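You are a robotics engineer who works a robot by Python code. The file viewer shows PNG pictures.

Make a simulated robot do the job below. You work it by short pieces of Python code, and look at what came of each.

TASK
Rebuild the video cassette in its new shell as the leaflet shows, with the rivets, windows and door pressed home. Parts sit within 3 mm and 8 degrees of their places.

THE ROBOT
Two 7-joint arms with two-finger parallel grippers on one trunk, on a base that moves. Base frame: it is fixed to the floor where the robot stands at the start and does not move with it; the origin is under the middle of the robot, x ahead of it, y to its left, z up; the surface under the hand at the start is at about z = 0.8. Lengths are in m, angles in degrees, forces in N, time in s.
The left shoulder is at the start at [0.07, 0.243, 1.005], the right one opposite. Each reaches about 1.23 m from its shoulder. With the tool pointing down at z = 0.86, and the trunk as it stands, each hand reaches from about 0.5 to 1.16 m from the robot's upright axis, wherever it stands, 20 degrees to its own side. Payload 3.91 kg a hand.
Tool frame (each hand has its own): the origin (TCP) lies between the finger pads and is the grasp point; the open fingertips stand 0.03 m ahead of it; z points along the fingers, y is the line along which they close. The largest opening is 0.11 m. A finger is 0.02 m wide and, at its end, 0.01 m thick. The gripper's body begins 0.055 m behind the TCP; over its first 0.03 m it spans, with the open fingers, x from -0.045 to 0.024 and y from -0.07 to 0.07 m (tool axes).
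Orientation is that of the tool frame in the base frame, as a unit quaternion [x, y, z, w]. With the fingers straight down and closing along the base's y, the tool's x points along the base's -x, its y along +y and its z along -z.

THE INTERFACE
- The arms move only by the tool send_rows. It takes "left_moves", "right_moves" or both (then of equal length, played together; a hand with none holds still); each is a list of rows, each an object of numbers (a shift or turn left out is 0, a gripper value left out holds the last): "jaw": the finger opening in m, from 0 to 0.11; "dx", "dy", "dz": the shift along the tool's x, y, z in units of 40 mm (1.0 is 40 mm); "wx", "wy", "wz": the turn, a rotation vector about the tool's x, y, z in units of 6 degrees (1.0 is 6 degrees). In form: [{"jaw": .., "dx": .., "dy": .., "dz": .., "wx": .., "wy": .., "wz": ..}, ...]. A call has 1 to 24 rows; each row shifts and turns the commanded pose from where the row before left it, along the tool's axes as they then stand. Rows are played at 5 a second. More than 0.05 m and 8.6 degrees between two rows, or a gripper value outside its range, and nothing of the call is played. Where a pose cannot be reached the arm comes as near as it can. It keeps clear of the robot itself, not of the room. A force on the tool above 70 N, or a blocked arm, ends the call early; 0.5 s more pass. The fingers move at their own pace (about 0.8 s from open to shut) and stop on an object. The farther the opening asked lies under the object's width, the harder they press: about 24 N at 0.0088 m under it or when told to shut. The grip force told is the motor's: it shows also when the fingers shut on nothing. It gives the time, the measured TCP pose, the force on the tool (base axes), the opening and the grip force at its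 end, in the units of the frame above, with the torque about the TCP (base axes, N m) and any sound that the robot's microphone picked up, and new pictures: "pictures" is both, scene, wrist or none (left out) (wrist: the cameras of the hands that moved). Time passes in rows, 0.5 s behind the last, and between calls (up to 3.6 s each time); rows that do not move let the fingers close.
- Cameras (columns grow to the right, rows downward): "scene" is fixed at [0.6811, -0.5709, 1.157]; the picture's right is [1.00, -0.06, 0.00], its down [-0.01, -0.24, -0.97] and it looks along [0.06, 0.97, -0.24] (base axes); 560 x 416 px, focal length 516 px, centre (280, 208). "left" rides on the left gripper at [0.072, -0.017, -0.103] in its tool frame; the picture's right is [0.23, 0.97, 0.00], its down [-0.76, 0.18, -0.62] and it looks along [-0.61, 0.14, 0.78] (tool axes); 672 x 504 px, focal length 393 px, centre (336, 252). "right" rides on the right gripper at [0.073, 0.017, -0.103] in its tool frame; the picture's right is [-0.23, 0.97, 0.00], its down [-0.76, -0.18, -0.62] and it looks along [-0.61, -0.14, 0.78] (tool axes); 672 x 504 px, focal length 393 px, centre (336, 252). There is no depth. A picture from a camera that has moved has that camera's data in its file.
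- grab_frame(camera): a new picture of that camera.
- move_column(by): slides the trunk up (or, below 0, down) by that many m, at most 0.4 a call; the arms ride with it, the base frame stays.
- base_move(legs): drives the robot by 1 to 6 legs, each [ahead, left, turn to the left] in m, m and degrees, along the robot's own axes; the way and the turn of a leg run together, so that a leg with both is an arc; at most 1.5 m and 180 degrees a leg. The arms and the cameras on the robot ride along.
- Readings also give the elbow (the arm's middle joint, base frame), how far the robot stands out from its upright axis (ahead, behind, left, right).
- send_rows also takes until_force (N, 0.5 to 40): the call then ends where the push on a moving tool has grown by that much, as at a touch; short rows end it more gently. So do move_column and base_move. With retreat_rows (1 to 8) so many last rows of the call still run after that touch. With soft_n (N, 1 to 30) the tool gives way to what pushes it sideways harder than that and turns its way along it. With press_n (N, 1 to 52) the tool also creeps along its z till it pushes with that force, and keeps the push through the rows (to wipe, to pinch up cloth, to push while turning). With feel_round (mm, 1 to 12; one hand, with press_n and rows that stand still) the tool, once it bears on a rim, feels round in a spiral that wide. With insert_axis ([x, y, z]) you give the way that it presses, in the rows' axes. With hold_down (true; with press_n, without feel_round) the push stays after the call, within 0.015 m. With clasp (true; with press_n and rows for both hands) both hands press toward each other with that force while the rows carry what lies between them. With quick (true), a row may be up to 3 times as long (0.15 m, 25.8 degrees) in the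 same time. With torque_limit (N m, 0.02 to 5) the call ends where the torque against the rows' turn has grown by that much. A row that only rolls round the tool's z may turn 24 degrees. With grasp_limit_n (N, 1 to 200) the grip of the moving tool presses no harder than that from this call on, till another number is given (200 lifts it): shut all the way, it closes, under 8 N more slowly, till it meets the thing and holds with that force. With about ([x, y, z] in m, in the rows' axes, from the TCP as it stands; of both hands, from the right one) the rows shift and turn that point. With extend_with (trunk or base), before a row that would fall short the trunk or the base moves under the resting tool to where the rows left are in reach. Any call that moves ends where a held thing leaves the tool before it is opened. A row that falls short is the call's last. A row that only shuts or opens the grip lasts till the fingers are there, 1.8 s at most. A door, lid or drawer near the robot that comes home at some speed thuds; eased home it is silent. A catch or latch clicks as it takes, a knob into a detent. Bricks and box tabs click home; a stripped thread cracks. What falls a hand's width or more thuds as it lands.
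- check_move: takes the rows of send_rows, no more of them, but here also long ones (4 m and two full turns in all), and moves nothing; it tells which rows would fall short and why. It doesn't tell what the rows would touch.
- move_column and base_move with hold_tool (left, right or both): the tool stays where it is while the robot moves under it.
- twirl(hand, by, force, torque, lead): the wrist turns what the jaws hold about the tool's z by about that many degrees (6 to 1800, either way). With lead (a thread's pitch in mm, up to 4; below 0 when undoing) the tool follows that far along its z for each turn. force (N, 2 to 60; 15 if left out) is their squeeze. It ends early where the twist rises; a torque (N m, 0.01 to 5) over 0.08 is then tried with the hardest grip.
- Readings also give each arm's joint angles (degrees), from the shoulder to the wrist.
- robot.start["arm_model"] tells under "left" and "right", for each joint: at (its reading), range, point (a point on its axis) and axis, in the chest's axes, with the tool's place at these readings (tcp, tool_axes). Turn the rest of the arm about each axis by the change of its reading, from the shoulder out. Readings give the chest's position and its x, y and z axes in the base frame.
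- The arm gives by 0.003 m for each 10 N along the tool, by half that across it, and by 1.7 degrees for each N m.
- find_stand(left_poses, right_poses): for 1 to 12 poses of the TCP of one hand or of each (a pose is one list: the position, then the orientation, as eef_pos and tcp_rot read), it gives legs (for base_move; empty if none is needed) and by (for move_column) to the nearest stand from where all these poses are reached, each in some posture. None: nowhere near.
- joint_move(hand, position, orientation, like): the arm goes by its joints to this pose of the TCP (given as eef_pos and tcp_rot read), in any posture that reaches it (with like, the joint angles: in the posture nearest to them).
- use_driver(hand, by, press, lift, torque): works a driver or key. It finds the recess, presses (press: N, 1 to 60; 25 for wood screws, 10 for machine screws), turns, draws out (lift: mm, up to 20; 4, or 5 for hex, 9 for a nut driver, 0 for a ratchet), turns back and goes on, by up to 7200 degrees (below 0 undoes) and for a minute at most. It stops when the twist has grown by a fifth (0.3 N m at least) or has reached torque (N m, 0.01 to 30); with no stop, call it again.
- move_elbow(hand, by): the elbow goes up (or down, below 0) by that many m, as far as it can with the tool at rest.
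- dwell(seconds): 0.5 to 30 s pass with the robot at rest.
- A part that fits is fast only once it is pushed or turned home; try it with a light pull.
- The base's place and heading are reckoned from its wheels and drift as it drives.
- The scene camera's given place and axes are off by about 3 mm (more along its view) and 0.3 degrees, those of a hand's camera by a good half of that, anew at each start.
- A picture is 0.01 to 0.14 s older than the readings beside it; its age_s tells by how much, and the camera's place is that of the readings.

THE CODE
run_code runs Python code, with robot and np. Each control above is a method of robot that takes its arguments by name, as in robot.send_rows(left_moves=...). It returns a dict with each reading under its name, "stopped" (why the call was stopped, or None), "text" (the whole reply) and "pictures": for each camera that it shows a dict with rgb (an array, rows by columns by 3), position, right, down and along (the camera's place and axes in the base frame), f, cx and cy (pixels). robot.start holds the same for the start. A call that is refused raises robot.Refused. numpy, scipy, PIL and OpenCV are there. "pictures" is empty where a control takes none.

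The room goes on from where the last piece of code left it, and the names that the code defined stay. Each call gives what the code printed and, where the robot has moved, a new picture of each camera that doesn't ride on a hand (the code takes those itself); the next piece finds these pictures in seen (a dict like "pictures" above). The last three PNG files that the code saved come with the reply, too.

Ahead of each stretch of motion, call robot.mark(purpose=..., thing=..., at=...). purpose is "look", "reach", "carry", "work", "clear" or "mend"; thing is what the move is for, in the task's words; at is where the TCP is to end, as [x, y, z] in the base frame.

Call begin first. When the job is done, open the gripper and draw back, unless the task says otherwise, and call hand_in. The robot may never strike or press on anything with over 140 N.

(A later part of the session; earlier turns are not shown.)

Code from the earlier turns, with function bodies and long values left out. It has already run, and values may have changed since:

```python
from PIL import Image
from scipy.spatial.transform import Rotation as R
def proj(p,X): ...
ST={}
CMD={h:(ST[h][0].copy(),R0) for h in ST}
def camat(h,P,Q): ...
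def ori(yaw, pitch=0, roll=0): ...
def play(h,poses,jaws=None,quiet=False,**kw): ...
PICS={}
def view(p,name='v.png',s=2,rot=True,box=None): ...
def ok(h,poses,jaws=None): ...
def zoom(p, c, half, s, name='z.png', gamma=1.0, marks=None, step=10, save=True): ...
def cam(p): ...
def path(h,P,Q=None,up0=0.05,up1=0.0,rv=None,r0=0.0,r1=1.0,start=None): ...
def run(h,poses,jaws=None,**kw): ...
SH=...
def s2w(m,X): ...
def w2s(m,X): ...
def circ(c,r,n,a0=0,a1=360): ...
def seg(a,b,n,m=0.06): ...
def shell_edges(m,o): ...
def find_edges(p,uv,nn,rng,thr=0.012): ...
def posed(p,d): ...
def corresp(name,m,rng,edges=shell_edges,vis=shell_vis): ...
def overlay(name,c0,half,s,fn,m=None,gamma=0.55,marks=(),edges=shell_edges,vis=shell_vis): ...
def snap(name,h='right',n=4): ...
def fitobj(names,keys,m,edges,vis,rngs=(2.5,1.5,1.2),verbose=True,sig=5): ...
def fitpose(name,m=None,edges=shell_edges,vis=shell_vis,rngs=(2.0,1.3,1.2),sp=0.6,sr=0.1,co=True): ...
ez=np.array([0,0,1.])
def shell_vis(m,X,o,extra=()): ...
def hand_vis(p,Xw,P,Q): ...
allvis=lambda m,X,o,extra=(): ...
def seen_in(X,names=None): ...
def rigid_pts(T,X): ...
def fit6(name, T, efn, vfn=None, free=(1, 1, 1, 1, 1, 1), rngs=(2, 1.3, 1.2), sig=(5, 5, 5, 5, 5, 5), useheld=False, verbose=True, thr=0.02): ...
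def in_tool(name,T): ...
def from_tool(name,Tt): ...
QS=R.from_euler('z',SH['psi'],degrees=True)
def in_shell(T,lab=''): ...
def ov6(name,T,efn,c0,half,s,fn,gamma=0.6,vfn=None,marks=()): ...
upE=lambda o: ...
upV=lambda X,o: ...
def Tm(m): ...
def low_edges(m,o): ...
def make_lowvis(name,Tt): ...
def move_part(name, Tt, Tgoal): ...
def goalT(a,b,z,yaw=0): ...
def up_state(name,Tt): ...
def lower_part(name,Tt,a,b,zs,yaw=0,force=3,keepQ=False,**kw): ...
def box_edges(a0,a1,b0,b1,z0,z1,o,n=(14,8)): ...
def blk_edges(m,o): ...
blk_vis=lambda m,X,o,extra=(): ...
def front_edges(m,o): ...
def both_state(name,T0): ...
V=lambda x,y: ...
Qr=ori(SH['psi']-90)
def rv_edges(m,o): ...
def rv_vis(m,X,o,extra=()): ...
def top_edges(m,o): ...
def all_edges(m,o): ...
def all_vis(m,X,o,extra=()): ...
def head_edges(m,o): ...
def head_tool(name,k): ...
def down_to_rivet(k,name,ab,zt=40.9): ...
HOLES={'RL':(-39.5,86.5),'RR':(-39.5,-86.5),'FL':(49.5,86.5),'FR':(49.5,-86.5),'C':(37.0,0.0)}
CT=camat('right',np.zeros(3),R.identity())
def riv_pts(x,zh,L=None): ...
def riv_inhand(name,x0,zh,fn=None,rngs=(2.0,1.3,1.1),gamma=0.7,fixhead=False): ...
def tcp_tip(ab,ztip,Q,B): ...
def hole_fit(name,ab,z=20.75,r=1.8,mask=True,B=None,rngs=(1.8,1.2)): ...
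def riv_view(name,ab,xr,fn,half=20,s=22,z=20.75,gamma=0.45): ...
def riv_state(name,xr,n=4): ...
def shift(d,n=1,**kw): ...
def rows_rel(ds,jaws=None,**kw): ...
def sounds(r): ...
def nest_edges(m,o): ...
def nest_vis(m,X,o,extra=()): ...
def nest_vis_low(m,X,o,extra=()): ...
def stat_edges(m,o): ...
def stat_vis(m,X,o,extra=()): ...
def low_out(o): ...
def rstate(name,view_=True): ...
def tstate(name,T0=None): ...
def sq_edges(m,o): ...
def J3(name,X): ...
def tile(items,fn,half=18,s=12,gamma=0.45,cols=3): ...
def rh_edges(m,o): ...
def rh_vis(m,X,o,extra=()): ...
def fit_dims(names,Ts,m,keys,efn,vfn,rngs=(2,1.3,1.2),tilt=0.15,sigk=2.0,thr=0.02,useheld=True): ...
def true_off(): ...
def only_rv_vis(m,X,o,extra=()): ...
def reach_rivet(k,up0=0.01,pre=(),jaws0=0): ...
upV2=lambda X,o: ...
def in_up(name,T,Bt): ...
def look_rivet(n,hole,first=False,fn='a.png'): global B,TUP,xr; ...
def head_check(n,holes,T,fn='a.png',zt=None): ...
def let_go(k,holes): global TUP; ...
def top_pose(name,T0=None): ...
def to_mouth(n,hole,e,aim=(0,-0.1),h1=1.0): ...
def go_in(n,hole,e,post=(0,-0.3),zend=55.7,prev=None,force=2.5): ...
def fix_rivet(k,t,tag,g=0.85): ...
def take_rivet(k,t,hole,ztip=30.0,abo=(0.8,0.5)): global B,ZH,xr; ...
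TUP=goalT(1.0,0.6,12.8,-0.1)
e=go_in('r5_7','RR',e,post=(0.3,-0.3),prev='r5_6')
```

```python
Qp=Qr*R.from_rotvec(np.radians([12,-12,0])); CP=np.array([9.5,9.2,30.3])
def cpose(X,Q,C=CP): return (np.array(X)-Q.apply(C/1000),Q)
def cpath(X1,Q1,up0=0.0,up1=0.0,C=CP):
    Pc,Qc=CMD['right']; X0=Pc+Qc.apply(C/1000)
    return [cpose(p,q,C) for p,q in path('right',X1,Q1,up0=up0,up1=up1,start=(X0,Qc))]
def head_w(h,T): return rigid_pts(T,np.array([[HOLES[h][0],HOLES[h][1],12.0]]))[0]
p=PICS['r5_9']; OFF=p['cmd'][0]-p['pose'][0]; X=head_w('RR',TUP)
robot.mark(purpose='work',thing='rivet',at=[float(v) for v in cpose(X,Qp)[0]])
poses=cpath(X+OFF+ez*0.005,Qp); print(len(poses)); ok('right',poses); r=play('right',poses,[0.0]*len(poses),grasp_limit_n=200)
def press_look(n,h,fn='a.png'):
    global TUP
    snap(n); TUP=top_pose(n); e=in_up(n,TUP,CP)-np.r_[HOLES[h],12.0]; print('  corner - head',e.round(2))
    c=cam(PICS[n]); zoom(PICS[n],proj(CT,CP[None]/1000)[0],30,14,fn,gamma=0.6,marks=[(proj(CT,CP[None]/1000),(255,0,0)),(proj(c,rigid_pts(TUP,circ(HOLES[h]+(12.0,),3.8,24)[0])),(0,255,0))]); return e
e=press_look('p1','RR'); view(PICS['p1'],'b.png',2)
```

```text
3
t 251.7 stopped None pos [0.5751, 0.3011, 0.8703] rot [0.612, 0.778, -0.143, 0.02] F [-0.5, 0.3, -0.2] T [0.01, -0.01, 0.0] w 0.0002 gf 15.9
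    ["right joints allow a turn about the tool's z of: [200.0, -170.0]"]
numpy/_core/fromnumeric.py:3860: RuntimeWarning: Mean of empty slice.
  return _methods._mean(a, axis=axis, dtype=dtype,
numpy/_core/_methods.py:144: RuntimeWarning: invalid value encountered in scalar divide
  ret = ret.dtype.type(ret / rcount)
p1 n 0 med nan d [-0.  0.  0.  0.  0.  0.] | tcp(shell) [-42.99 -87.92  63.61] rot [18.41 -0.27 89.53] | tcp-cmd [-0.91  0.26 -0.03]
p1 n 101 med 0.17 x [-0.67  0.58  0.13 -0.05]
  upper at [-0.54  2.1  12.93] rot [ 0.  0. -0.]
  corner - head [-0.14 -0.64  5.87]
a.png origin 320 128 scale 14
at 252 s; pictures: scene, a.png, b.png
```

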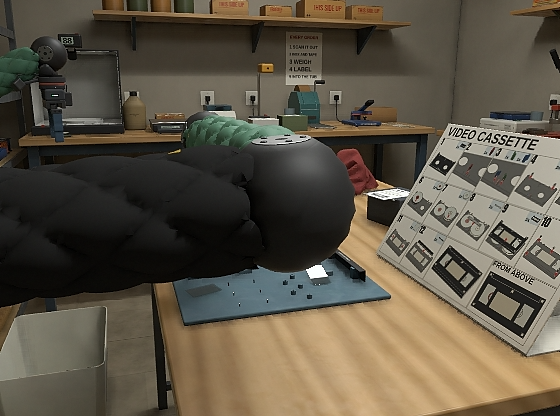

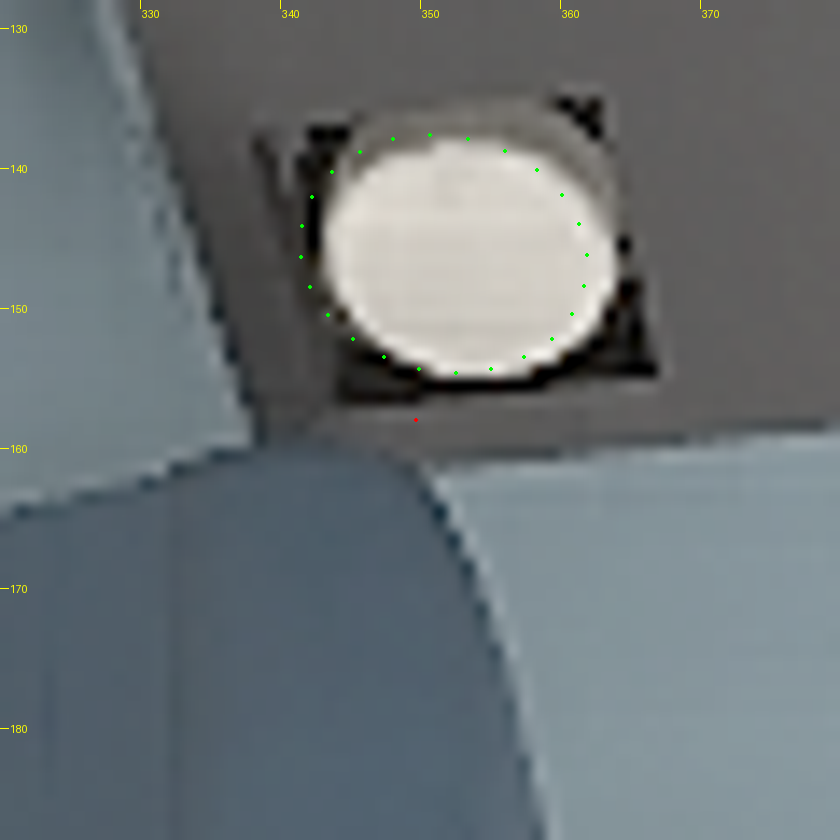

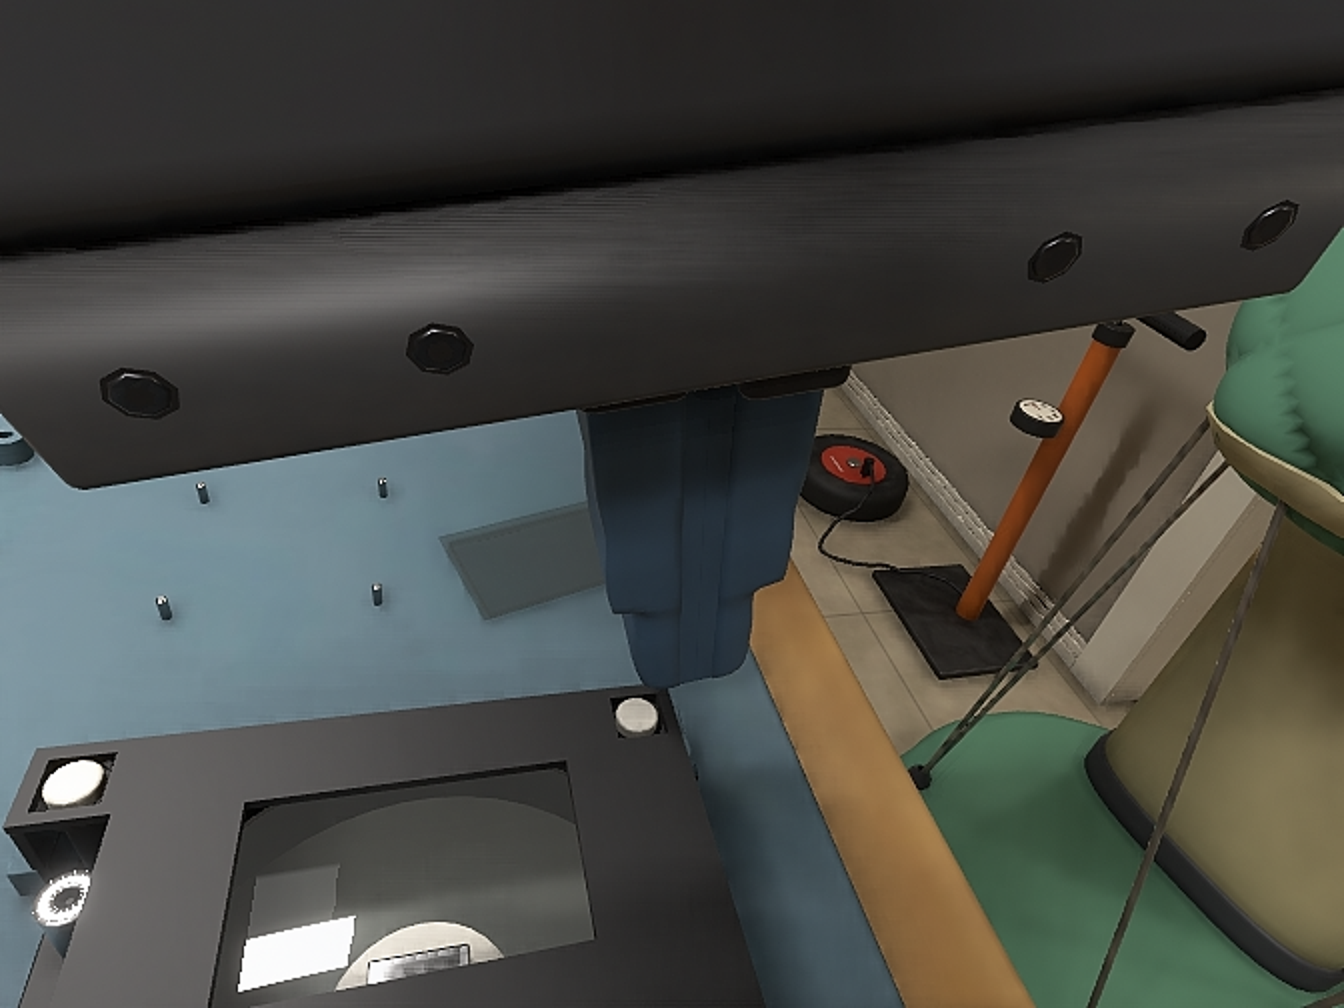

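```python
CP=np.array([8.8,7.8,30.3])
e=in_up('p1',TUP,CP)-np.r_[HOLES['RR'],12.0]-[0.6,-0.15,0]; print(e.round(2))
def press_down(e,depth=8.0,force=28):
    d=-e[:2]; h=e[2]; zs=[h-2.5,h-0.3,h+1.7,h+3.7,h+5.7,h+depth]
    z0=ST['right'][0].copy(); r=rows_rel([(d[0],d[1],-z) for z in zs],until_force=force); print('sounds',sounds(r),'went',((ST['right'][0]-z0)*1000).round(1)); return r
r=press_down(e)
print([l for l in r['text'].split('\n') if not l.startswith(('left_','chest','robot','stands','trunk'))])
e=press_look('p2','RR')
```

```text
[-2.09 -1.14  6.29]
t 253.1 stopped None pos [0.5767, 0.3036, 0.8644] rot [0.612, 0.778, -0.142, 0.021] F [-1.5, -4.4, 16.1] T [-0.03, 0.06, 0.0] w 0.0002 gf 16.7
    ["right joints allow a turn about the tool's z of: [200.0, -170.0]", 'heard: snap']
sounds ['heard: snap'] went [ 1.6  2.5 -5.9]
['time: 253.1', 'right_eef_pos: [0.5767, 0.3036, 0.8644]', 'right_tcp_rot: [0.612, 0.778, -0.142, 0.021]', 'right_ft_force: [-1.5, -4.4, 16.1]', 'right_wrist_torque: [-0.03, 0.06, 0.0]', 'right_grip_width: 0.0002', 'right_gripper_force: 16.7', 'right_joint angles: [95.5, 23.9, -91.4, 105.3, -73.2, 100.6, 3.5]', 'right_elbow: [0.7045, -0.1475, 1.0535]', "right joints allow a turn about the tool's z of: [200.0, -170.0]", 'heard: snap']
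p2 n 0 med nan d [-0. -0.  0.  0.  0.  0.] | tcp(shell) [-40.56 -86.08  56.39] rot [18.34 -0.36 89.54] | tcp-cmd [-0.74  1.02  7.04]
p2 n 107 med 0.16 x [ 0.46 -0.34  0.25 -0.14]
  upper at [-0.08  1.76 13.05] rot [ 0.    0.   -0.14]
  corner - head [ 0.75  0.79 -1.05]
a.png origin 316 131 scale 14
at 253 s; pictures: scene, a.png
```

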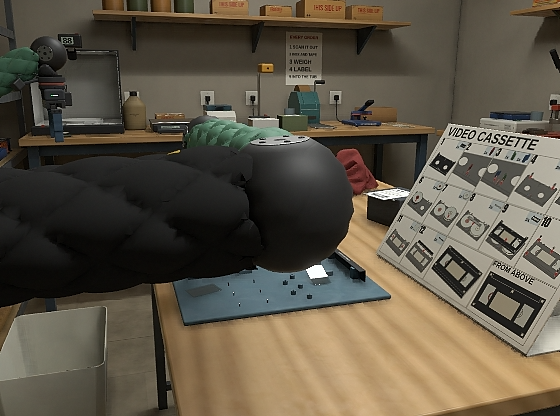

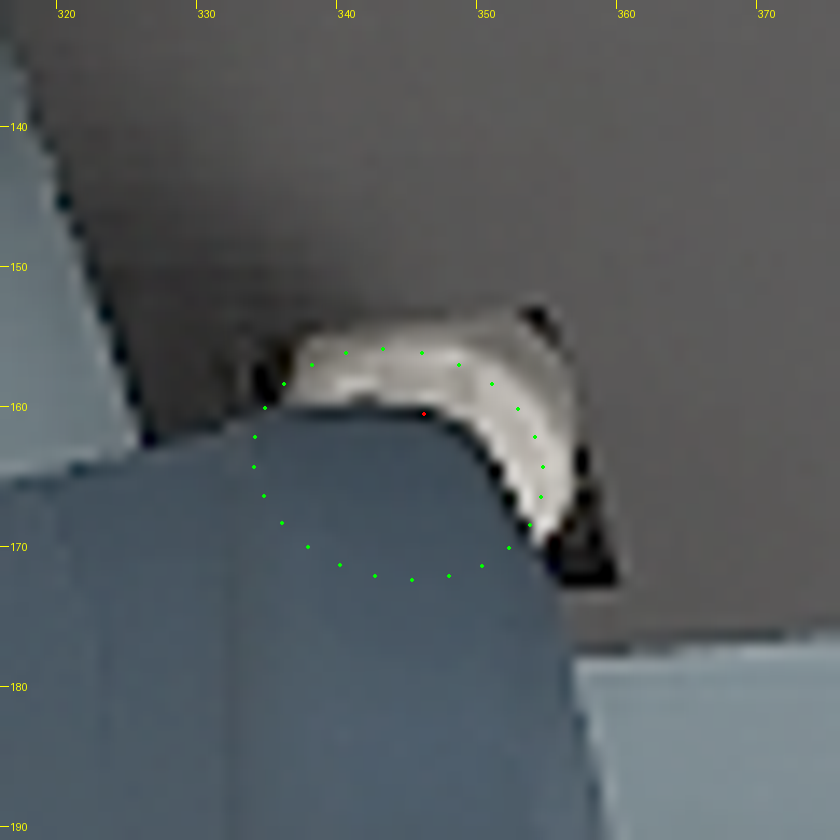

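```python
OFF=np.array([0.7,-0.3,0.3])/1000
def to_head(h,n,T=None):
    X=head_w(h,T or TUP); robot.mark(purpose='work',thing='rivet',at=[float(v) for v in cpose(X,Qp,CP)[0]])
    Pc,Qc=CMD['right']; pre=[(Pc+ez*0.007,Qc),(Pc+ez*0.014,Qc)]; X0=pre[-1][0]+Qc.apply(CP/1000)
    poses=pre+[cpose(p,q,CP) for p,q in path('right',X+OFF+ez*0.007,Qp,up0=0.008,up1=0.008,start=(X0,Qc))]
    run('right',poses); return press_look(n,h)
TUP=goalT(0.0,1.4,12.9,0.0)
e=to_head('RL','p3')
```

```text
t 255.0 stopped None pos [0.5369, 0.4715, 0.8726] rot [0.612, 0.777, -0.146, 0.02] F [-0.1, 0.1, 0.3] T [0.02, 0.03, 0.02] w 0.0002 gf 16.5
    ["right joints allow a turn about the tool's z of: [200.0, -170.0]"]
p3 n 78 med 0.17 d [ 0.57 -0.08  0.01  0.01 -0.01  0.03] | tcp(shell) [-39.63  86.73  65.62] rot [18.76 -0.28 89.57] | tcp-cmd [0.08 1.54 1.01]
p3 n 140 med 0.14 x [-0.1   0.03 -0.06 -0.03]
  upper at [-0.1   1.43 12.74] rot [ 0.    0.   -0.03]
  corner - head [1.27 0.88 8.47]
a.png origin 316 131 scale 14
at 255 s; pictures: scene, a.png
```

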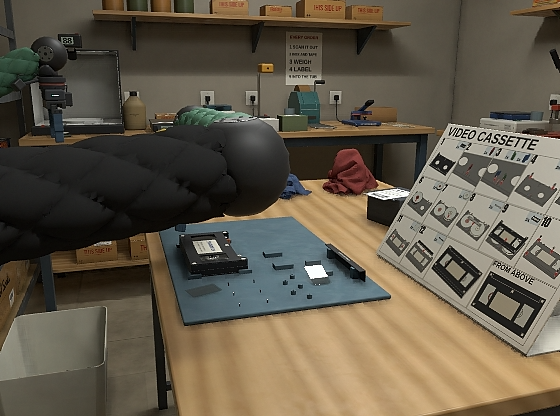

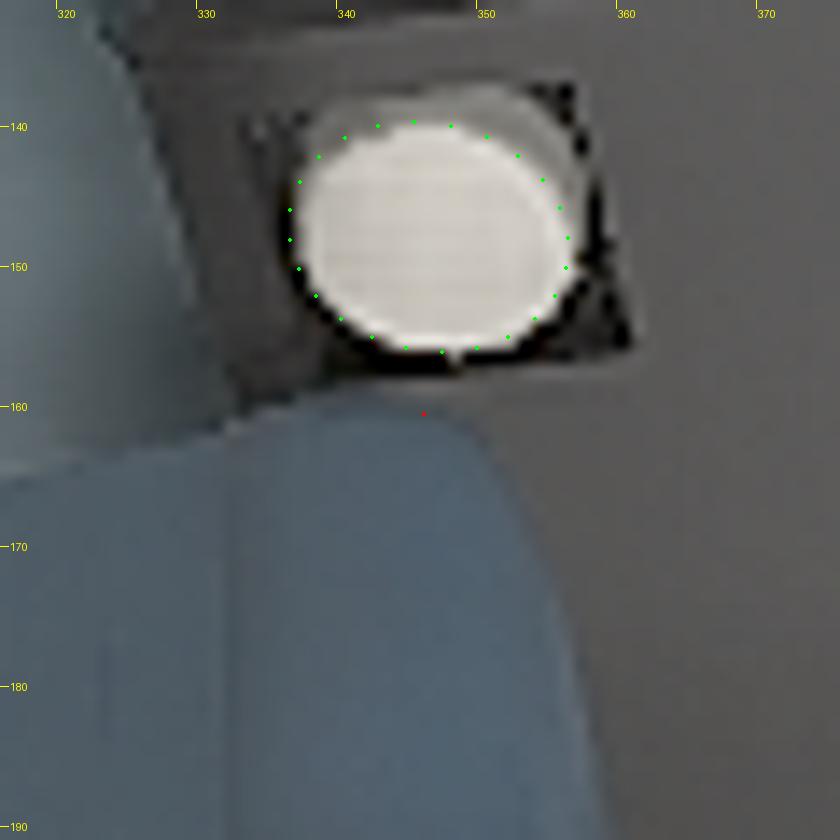

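```python
r=press_down(e-[0.3,0.5,0],depth=8.5)
if sounds(r): e=to_head('FL','p4')
else: e=press_look('p3b','RL')
```

```text
t 256.6 stopped None pos [0.5373, 0.4704, 0.8636] rot [0.612, 0.777, -0.144, 0.019] F [-2.2, -1.2, 22.2] T [0.0, 0.11, -0.02] w 0.0002 gf 16.4
    ["right joints allow a turn about the tool's z of: [200.0, -170.0]", 'heard: snap']
sounds ['heard: snap'] went [ 0.4 -1.1 -9. ]
t 258.1 stopped None pos [0.6245, 0.4915, 0.872] rot [0.612, 0.777, -0.145, 0.02] F [0.2, 0.3, -0.1] T [-0.02, -0.02, 0.05] w 0.0002 gf 16.5
    ["right joints allow a turn about the tool's z of: [200.0, -160.0]"]
p4 n 106 med 0.19 d [ 0.87  1.13 -0.38  0.03  0.03  0.1 ] | tcp(shell) [50.98 86.69 65.01] rot [18.58 -0.24 89.41] | tcp-cmd [1.72 1.89 0.56]
p4 n 97 med 0.13 x [ 0.74 -0.08  0.33  0.04]
  upper at [ 0.64  1.35 13.13] rot [0.   0.   0.01]
  corner - head [2.24 1.02 7.47]
a.png origin 316 131 scale 14
at 258 s; pictures: scene, a.png
```

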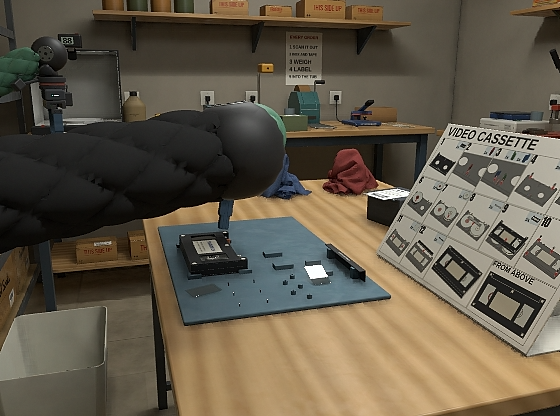

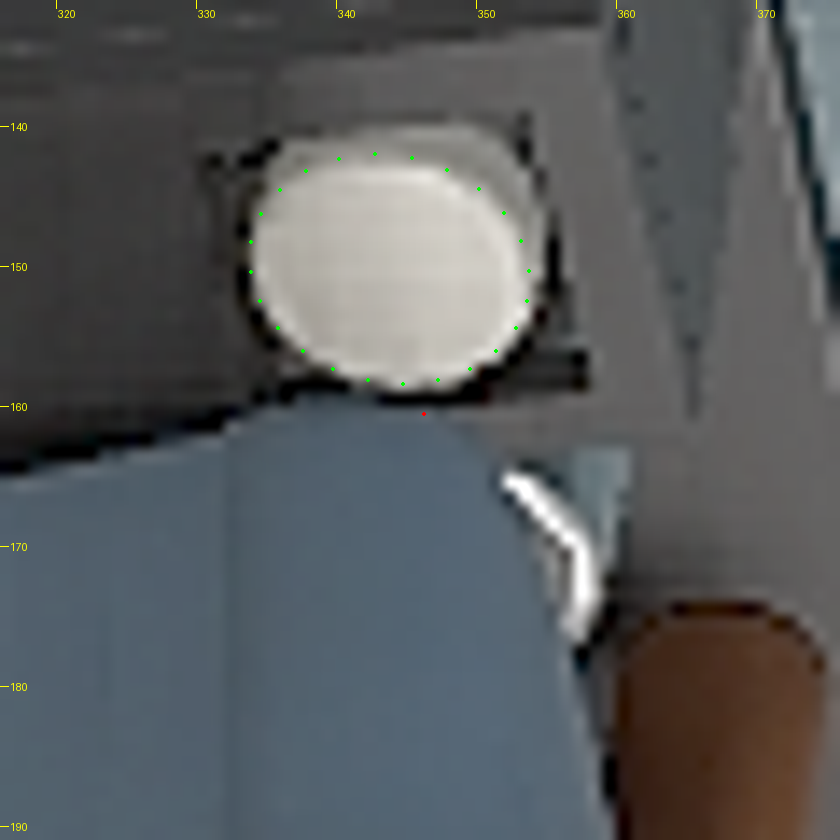

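```python
r=press_down(e-[0.4,0.4,0],depth=8.0); OFF=np.array([0.0,-1.0,0.0])/1000
if sounds(r): e=to_head('C','p5')
else: e=press_look('p4b','FL')
```

```text
t 259.5 stopped None pos [0.6231, 0.4912, 0.8638] rot [0.612, 0.777, -0.143, 0.021] F [1.2, 1.6, 15.2] T [0.09, -0.03, 0.02] w 0.0002 gf 16.6
    ["right joints allow a turn about the tool's z of: [200.0, -160.0]", 'heard: snap']
sounds ['heard: snap'] went [-1.4 -0.3 -8.2]
t 261.0 stopped None pos [0.6338, 0.4075, 0.8714] rot [0.612, 0.777, -0.144, 0.021] F [-0.7, 0.2, -0.9] T [0.0, -0.03, -0.03] w 0.0002 gf 16.7
    ["right joints allow a turn about the tool's z of: [200.0, -170.0]"]
p5 n 109 med 0.17 d [ 0.64 -0.52  0.46  0.02 -0.07 -0.02] | tcp(shell) [38.99  1.66 64.82] rot [18.47 -0.38 89.56] | tcp-cmd [1.89 4.01 0.28]
p5 n 137 med 0.18 x [ 0.29 -0.15 -0.17 -0.07]
  upper at [ 0.93  1.21 12.63] rot [ 0.    0.   -0.06]
  corner - head [2.54 2.66 7.79]
a.png origin 316 131 scale 14
at 261 s; pictures: scene, a.png
```

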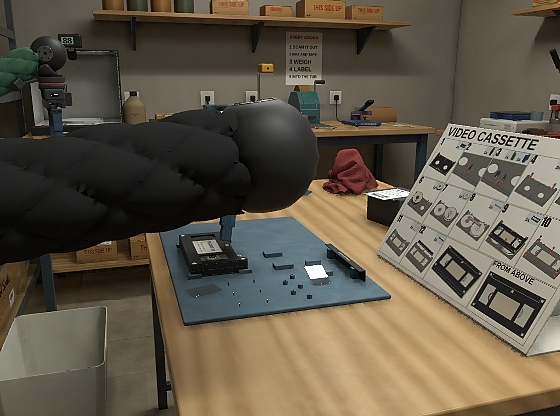

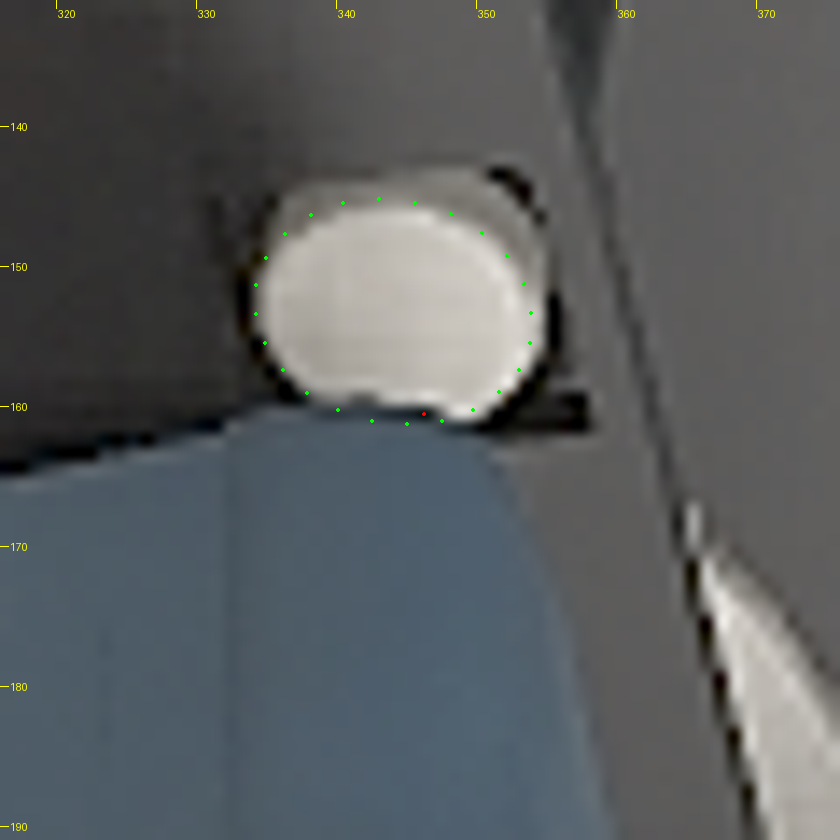

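```python
r=press_down(e-[0.5,0.4,0],depth=8.0); OFF=np.array([-1.2,-3.0,0.0])/1000
if sounds(r): e=to_head('FR','p6')
else: e=press_look('p5b','C')
```

```text
t 262.6 stopped None pos [0.6308, 0.4024, 0.8643] rot [0.613, 0.777, -0.144, 0.021] F [0.6, -0.8, 18.0] T [-0.01, -0.05, -0.01] w 0.0002 gf 16.7
    ["right joints allow a turn about the tool's z of: [200.0, -160.0]", 'heard: snap']
sounds ['heard: snap'] went [-3.  -5.1 -7.1]
t 264.1 stopped None pos [0.6635, 0.3215, 0.8715] rot [0.612, 0.777, -0.145, 0.02] F [0.0, -0.1, 0.3] T [-0.01, -0.04, 0.02] w 0.0002 gf 16.3
    ["right joints allow a turn about the tool's z of: [200.0, -160.0]"]
p6 n 157 med 0.27 d [-0.01  0.11  0.15  0.04  0.01 -0.15] | tcp(shell) [ 48.01 -89.04  64.02] rot [18.59 -0.22 89.67] | tcp-cmd [ 0.44  1.26 -0.02]
p6 n 125 med 0.11 x [ 0.71 -0.55 -0.56  0.08]
  upper at [ 1.64  0.66 12.24] rot [0.   0.   0.02]
  corner - head [-1.77 -1.03  7.38]
a.png origin 316 131 scale 14
at 264 s; pictures: scene, a.png
```

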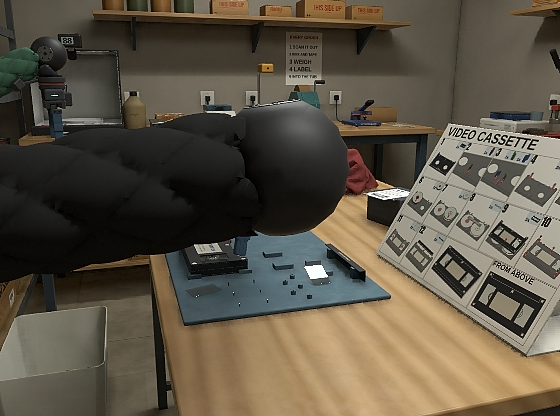

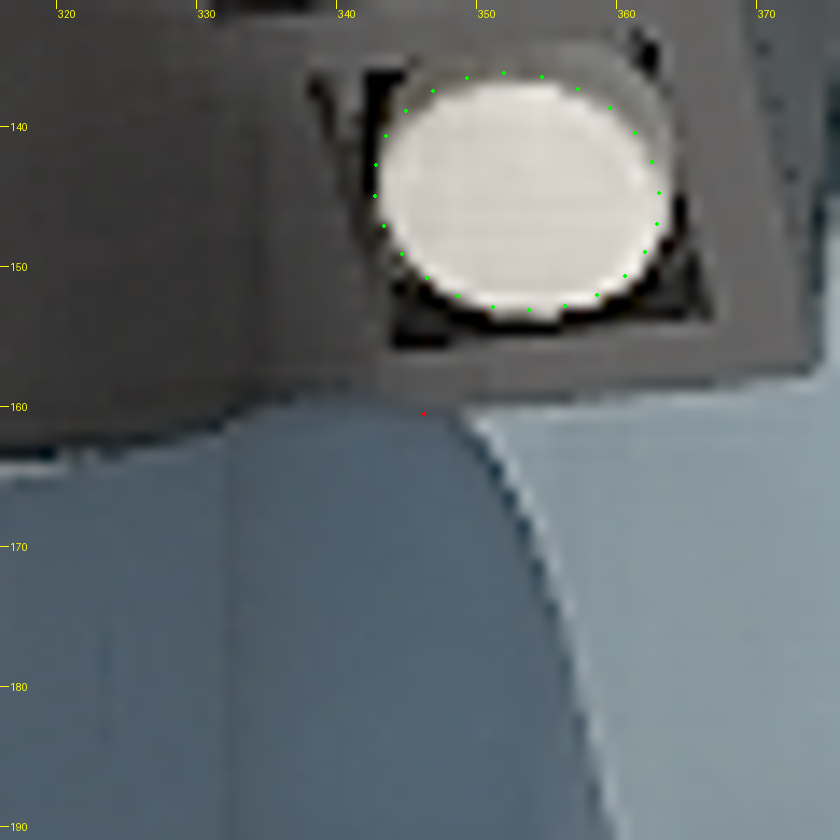

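```python
r=press_down(e-[0.3,0.2,0],depth=8.0)
if sounds(r): rows_rel([(0,0,7),(0,0,14)])
W=Image.new('RGB',(1344,900))
W.paste(zoom(PICS['r1_1'],(450,175),(80,60),4,gamma=0.9,save=False).rotate(180),(0,0))
W.paste(zoom(PICS['r4_5'],(595,225),(76,56),4,gamma=0.9,save=False).rotate(180),(672,0))
W.paste(zoom(PICS['g2_1'],(94,128),(84,72),3,gamma=0.9,save=False).rotate(180),(0,468))
W.paste(zoom(PICS['p1'],(410,222),(50,36),6,gamma=0.9,save=False).rotate(180),(672,468)); W.save('a.png')
```

```text
t 265.6 stopped None pos [0.6661, 0.3227, 0.8643] rot [0.612, 0.777, -0.143, 0.02] F [-1.8, 0.3, 17.8] T [0.03, 0.05, -0.01] w 0.0002 gf 16.7
    ["right joints allow a turn about the tool's z of: [200.0, -160.0]", 'heard: snap']
sounds ['heard: snap'] went [ 2.6  1.2 -7.2]
t 266.5 stopped None pos [0.6645, 0.3221, 0.8709] rot [0.612, 0.777, -0.144, 0.021] F [-0.7, 0.1, 0.5] T [0.0, -0.03, 0.01] w 0.0002 gf 17.0
    ["right joints allow a turn about the tool's z of: [200.0, -160.0]"]
at 266 s; pictures: scene, a.png
```

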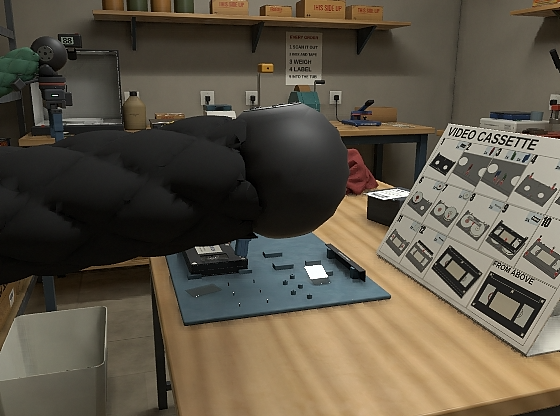

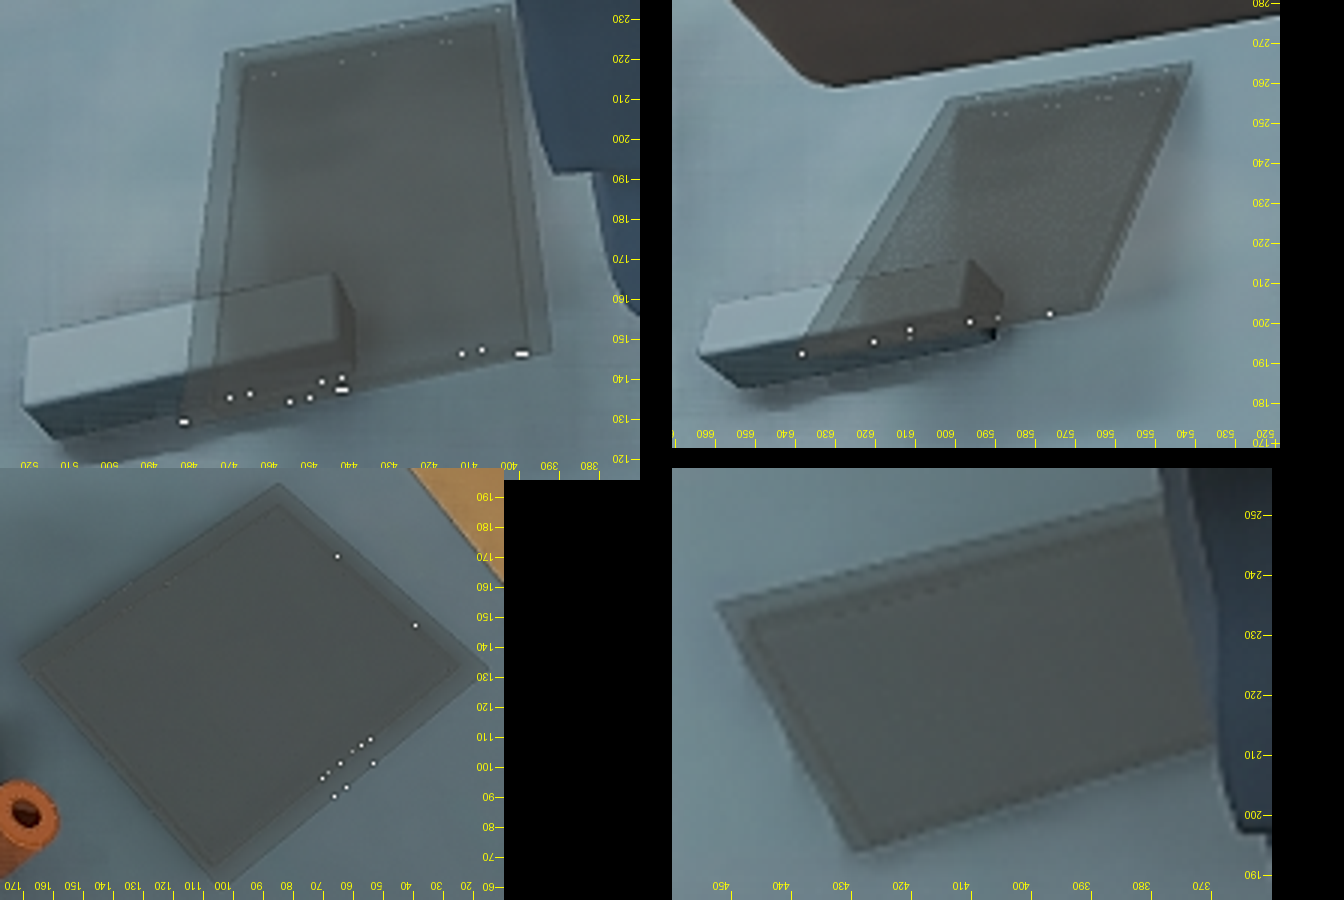

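```python
def rect(L,W,z,nl=22,nw=14):
    c=[(-L/2,-W/2,z),(L/2,-W/2,z),(L/2,W/2,z),(-L/2,W/2,z)]
    E=[seg(c[i],c[(i+1)%4],nl if i%2==0 else nw,0.06) for i in range(4)]
    return np.vstack([e[0] for e in E]),np.vstack([e[1] for e in E])
def silrect(L,W,z0,z1,o,nl=22,nw=14):
    # outline of a slab as seen from o: near sides at the bottom, far sides at the top
    X,T=rect(L,W,z1,nl,nw); near=np.r_[np.full(nl,o[1]<-W/2),np.full(nw,o[0]>L/2),np.full(nl,o[1]>W/2),np.full(nw,o[0]<-L/2)]
    X[near,2]=z0; return X,T
def win_local(m,o):
    # origin: underside of the flange
    E=[silrect(m['Lf'],m['Wf'],0,m['tf'],o),silrect(m['Lp'],m['Wp'],-m['tp'],0,o)]
    return np.vstack([e[0] for e in E]),np.vstack([e[1] for e in E])
def winR(m): return R.from_euler('ZYX',[m['th'],m['ry'],m['rx']],degrees=True)
def win_edges(m,o):
    Rm=winR(m); c=np.array([m['a'],m['b'],m['zb']]); X,T=win_local(m,Rm.inv().apply(o-c)); return Rm.apply(X)+c,Rm.apply(T)
W1=dict(SH); W1.update(a=-34.9,b=-157.7,zb=1.8,th=17.5,rx=0.,ry=0.,Lf=52.5,Wf=32.7,tf=0.8,Lp=48.5,Wp=28.5,tp=2.0)
names=[o[0] for o in seen_in([[-5,-165,2],[-55,-181,2],[-64,-150,2],[-15,-134,2]]) if 'pose' in PICS[o[0]]]; print(names)
use=[n for n in ['sh1','bl1','gr1','g1_1','g1_2','g2_1','g2_2','g2_3','white_1','white_2','r4_1','r2_1'] if n in names]; print(use)
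_corr=corresp
def corresp(name,m,rng,edges=shell_edges,vis=shell_vis):
    p=PICS[name]; P,Q=posed(p,p.setdefault('d',np.zeros(6))); c=camat('right',P,Q); o=w2s(m,c['position'])[0]
    X,T=edges(m,o); Xw=s2w(m,X); v=vis(m,X,o,p.get('extra',()))&hand_vis(p,Xw,P,Q)
    uv=proj(c,Xw); t=proj(c,s2w(m,X+0.1*T))-uv; t/=np.linalg.norm(t,axis=1)[:,None]+1e-12; nn=np.c_[-t[:,1],t[:,0]]
    idx=np.where(v)[0]; off,st=find_edges(p,uv[idx],nn[idx],rng); k=st>THR; idx=idx[k]
    return dict(idx=idx,uv=uv[idx]+nn[idx]*off[k,None],n=nn[idx],w=np.clip(st[k]/(3*THR),0.3,1))
THR=0.008
fitobj(use,['a','b','th'],W1,win_edges,allvis,rngs=(2.5,1.5))
fitobj(use,['a','b','th','zb','Lf','Wf','tf','Lp','Wp','tp'],W1,win_edges,allvis,rngs=(1.8,1.3,1.2))
overlay('g2_1',(94,128),(84,72),7,'a.png',W1,0.9,edges=win_edges,vis=allvis)
W2=dict(W1); W2.update(a=168.,b=-163.,zb=6.5,th=88.,ry=-12.7,rx=0.)
use2=['g1_1','r1_1','r1_2','r1_4','r2_1','r2_2','r3_1','r3_2','r4_1','r5_1','r4_5']
fitobj(use2,['a','b','th','zb','rx','ry'],W2,win_edges,allvis,rngs=(4,2.5,1.5,1.2))
overlay('r1_1',(440,185),(70,60),8,'b.png',W2,0.9,edges=win_edges,vis=allvis); THR=0.02
```

```text
['sh1', 'gr1', 'gr2', 'gr3', 'g1_1', 'g1_2', 'g1_3', 'g2_1']
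['sh1', 'gr1', 'g1_1', 'g1_2', 'g2_1']
{'a': -35.01, 'b': -157.9, 'th': 17.36} [(144, np.float64(0.2)), (126, np.float64(0.94)), (139, np.float64(0.28)), (139, np.float64(0.22)), (121, np.float64(0.87))]
{'a': -35.27, 'b': -158.13, 'th': 17.46, 'zb': 1.62, 'Lf': 53.71, 'Wf': 33.33, 'tf': 0.17, 'Lp': 48.15, 'Wp': 28.36, 'tp': 2.69} [(139, np.float64(0.16)), (126, np.float64(0.2)), (137, np.float64(0.16)), (136, np.float64(0.1)), (107, np.float64(0.17))]
a.png origin 10 56 scale 7
{'a': 166.64, 'b': -162.56, 'th': 89.21, 'zb': 8.64, 'rx': -0.13, 'ry': -16.22} [(121, np.float64(0.42)), (58, np.float64(0.37)), (59, np.float64(0.39)), (127, np.float64(0.28)), (143, np.float64(0.13)), (143, np.float64(0.22)), (111, np.float64(0.27)), (111, np.float64(0.22)), (59, np.float64(0.15)), (6, np.float64(0.37)), (102, np.float64(0.91))]
b.png origin 370 125 scale 8
at 266 s; pictures: a.png, b.png
```

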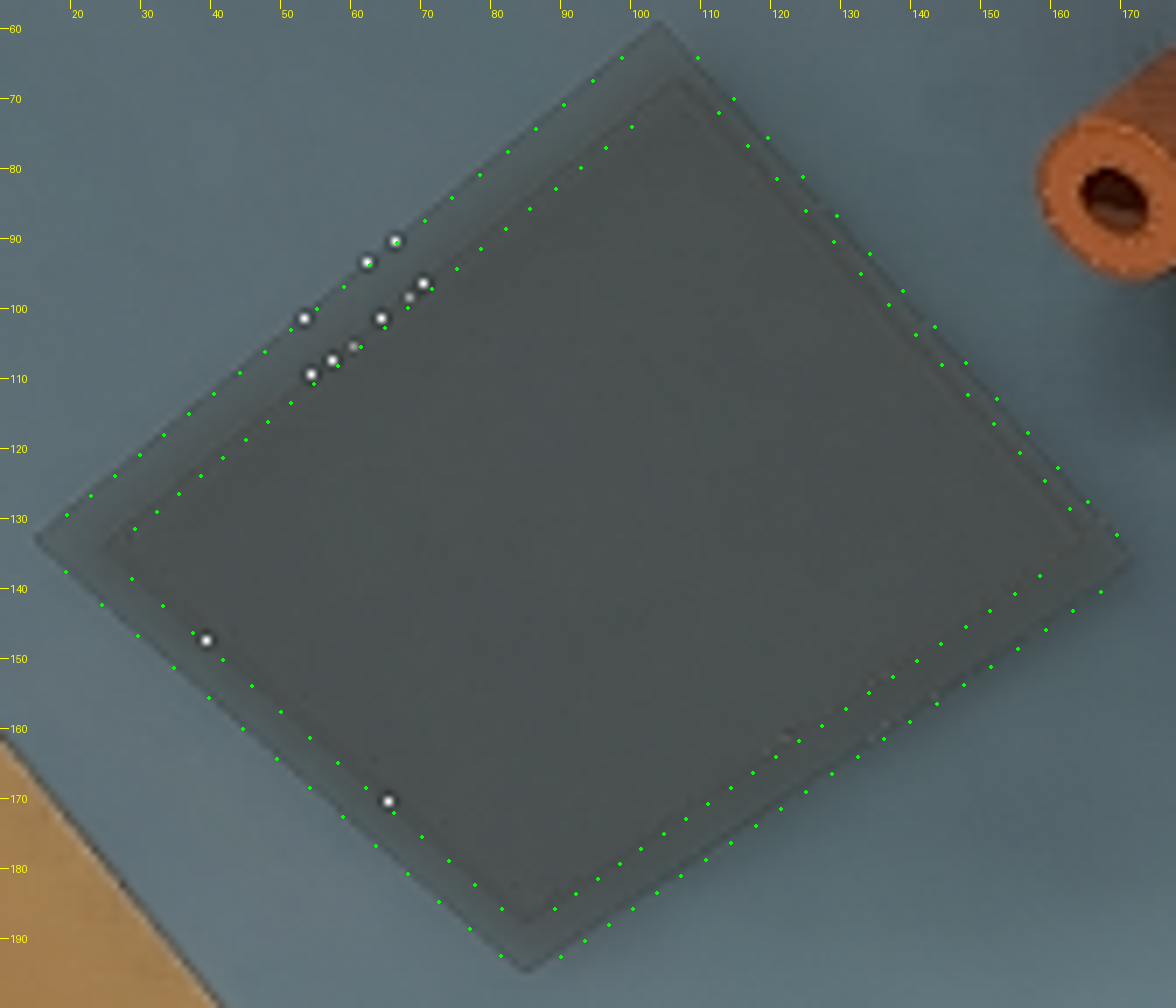

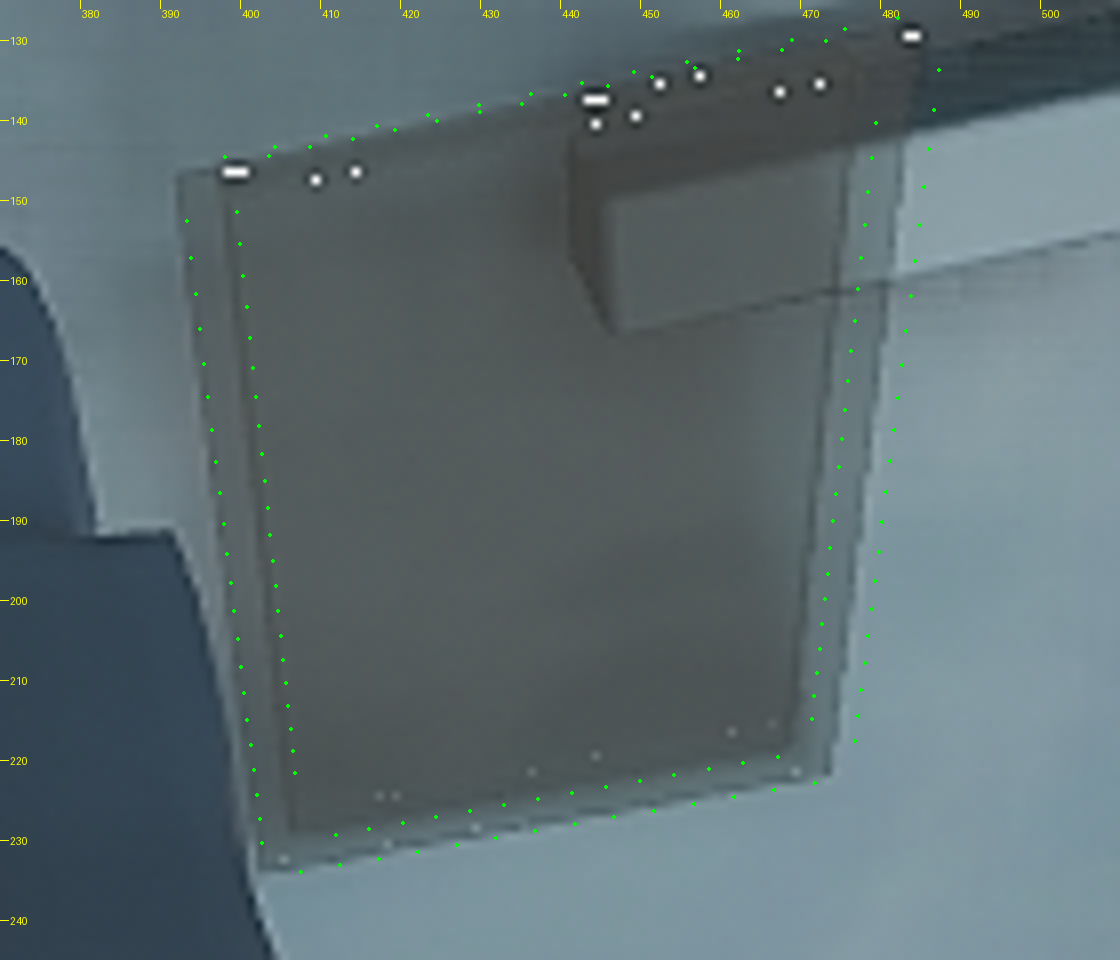

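```python
THR=0.008
W1.update(tf=0.6,tp=2.0,zb=1.8); fitobj(use,['a','b','th','Lf','Wf','Lp','Wp'],W1,win_edges,allvis,rngs=(1.5,1.2))
W2.update({k:W1[k] for k in ['Lf','Wf','Lp','Wp','tf','tp']}); W2.update(ry=-13.5,zb=7.5,a=166.8,b=-162.8)
fitobj(['g1_1','g1_2','g2_1','r2_1','r2_2','r3_1','r3_2','r4_1'],['a','b','th','zb','rx','ry'],W2,win_edges,allvis,rngs=(3,2,1.5,1.2)); THR=0.02
def Tw(m): return (s2w(SH,[m['a'],m['b'],m['zb']])[0],QS*winR(m))
RW=ori(-180)   # tool in the window's frame: tool x along the window's +x
GZ=29.3        # tool z of the flange's underside when gripped
def win_grasp(T,back=0.0,Rrel=RW): 
    Q=T[1]*Rrel; return (T[0]-Q.apply(np.array([0,-0.25,GZ+back])/1000),Q)
T=Tw(W2); g=win_grasp(T,11.0); print(w2s(SH,g[0]).round(1),(Qr.inv()*g[1]).as_rotvec(degrees=True).round(1))
robot.mark(purpose='reach',thing='window',at=[float(v) for v in win_grasp(T)[0]])
OFF=np.array([-0.3,-1.0,0.3])/1000
poses=path('right',g[0]+OFF,g[1],up0=0.012,up1=0.022)
print(len(poses),[w2s(SH,p)[0].round(0).tolist() for p,q in poses])
run('right',poses,0.042)
winE=lambda o:win_local(W1,o)
snap('w1'); fitpose('w1',edges=stat_edges,vis=only_rv_vis); view(PICS['w1'],'a.png',2)
Tw2=fit6('w1',T,winE,free=(1,1,0,0,0,1),rngs=(5,3,1.5),thr=0.008); Tw2=fit6('w1',Tw2,winE,rngs=(1.8,1.2),thr=0.008,sig=(3,3,0.7,0.7,0.7,2)); in_shell(Tw2,'win')
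t=in_tool('w1',Tw2); print((t[0]*1000).round(2),(t[1]*RW).as_rotvec(degrees=True).round(2))
ov6('w1',Tw2,winE,(335,160),(80,100),5,'b.png',gamma=0.9)
```

```text
{'a': -35.0, 'b': -157.88, 'th': 17.47, 'Lf': 53.24, 'Wf': 33.16, 'Lp': 48.36, 'Wp': 28.5} [(144, np.float64(0.22)), (120, np.float64(0.93)), (137, np.float64(0.13)), (133, np.float64(0.08)), (122, np.float64(0.33))]
{'a': 166.6, 'b': -162.4, 'th': 89.13, 'zb': 8.49, 'rx': -0.15, 'ry': -15.89} [(122, np.float64(0.2)), (93, np.float64(0.25)), (58, np.float64(0.33)), (142, np.float64(0.18)), (142, np.float64(0.24)), (111, np.float64(0.27)), (111, np.float64(0.24)), (58, np.float64(0.28))]
[[ 166.6 -173.4   47.2]] [-0.3 15.9  0.9]
5 [[65.0, -100.0, 72.0], [94.0, -122.0, 72.0], [127.0, -145.0, 70.0], [156.0, -167.0, 64.0], [166.0, -174.0, 48.0]]
t 267.9 stopped None pos [0.7969, 0.2664, 0.8549] rot [0.618, 0.774, 0.091, -0.104] F [-0.7, -0.2, -0.2] T [0.01, 0.02, 0.02] w 0.0419 gf 0.0
    ["right joints allow a turn about the tool's z of: [190.0, -150.0]"]
w1 n 55 med 0.24 d [ 0.87  0.15  0.29 -0.01 -0.01 -0.01] | tcp(shell) [ 165.33 -173.26   47.67] rot [-13.12  12.04  90.28] | tcp-cmd [-0.96  0.88  0.13]
w1 n 121 med 0.3 x [-0.1   0.32 -0.15]
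w1 n 119 med 0.24 x [-0.35  0.04 -0.34 -0.09 -0.44  0.  ]
win at [ 166.23 -162.73    8.04] rot [ 12.52 -13.06  88.29]
[-0.79  0.34 41.01] [0.33 0.34 0.17]
b.png origin 255 60 scale 5
at 268 s; pictures: scene, a.png, b.png
```

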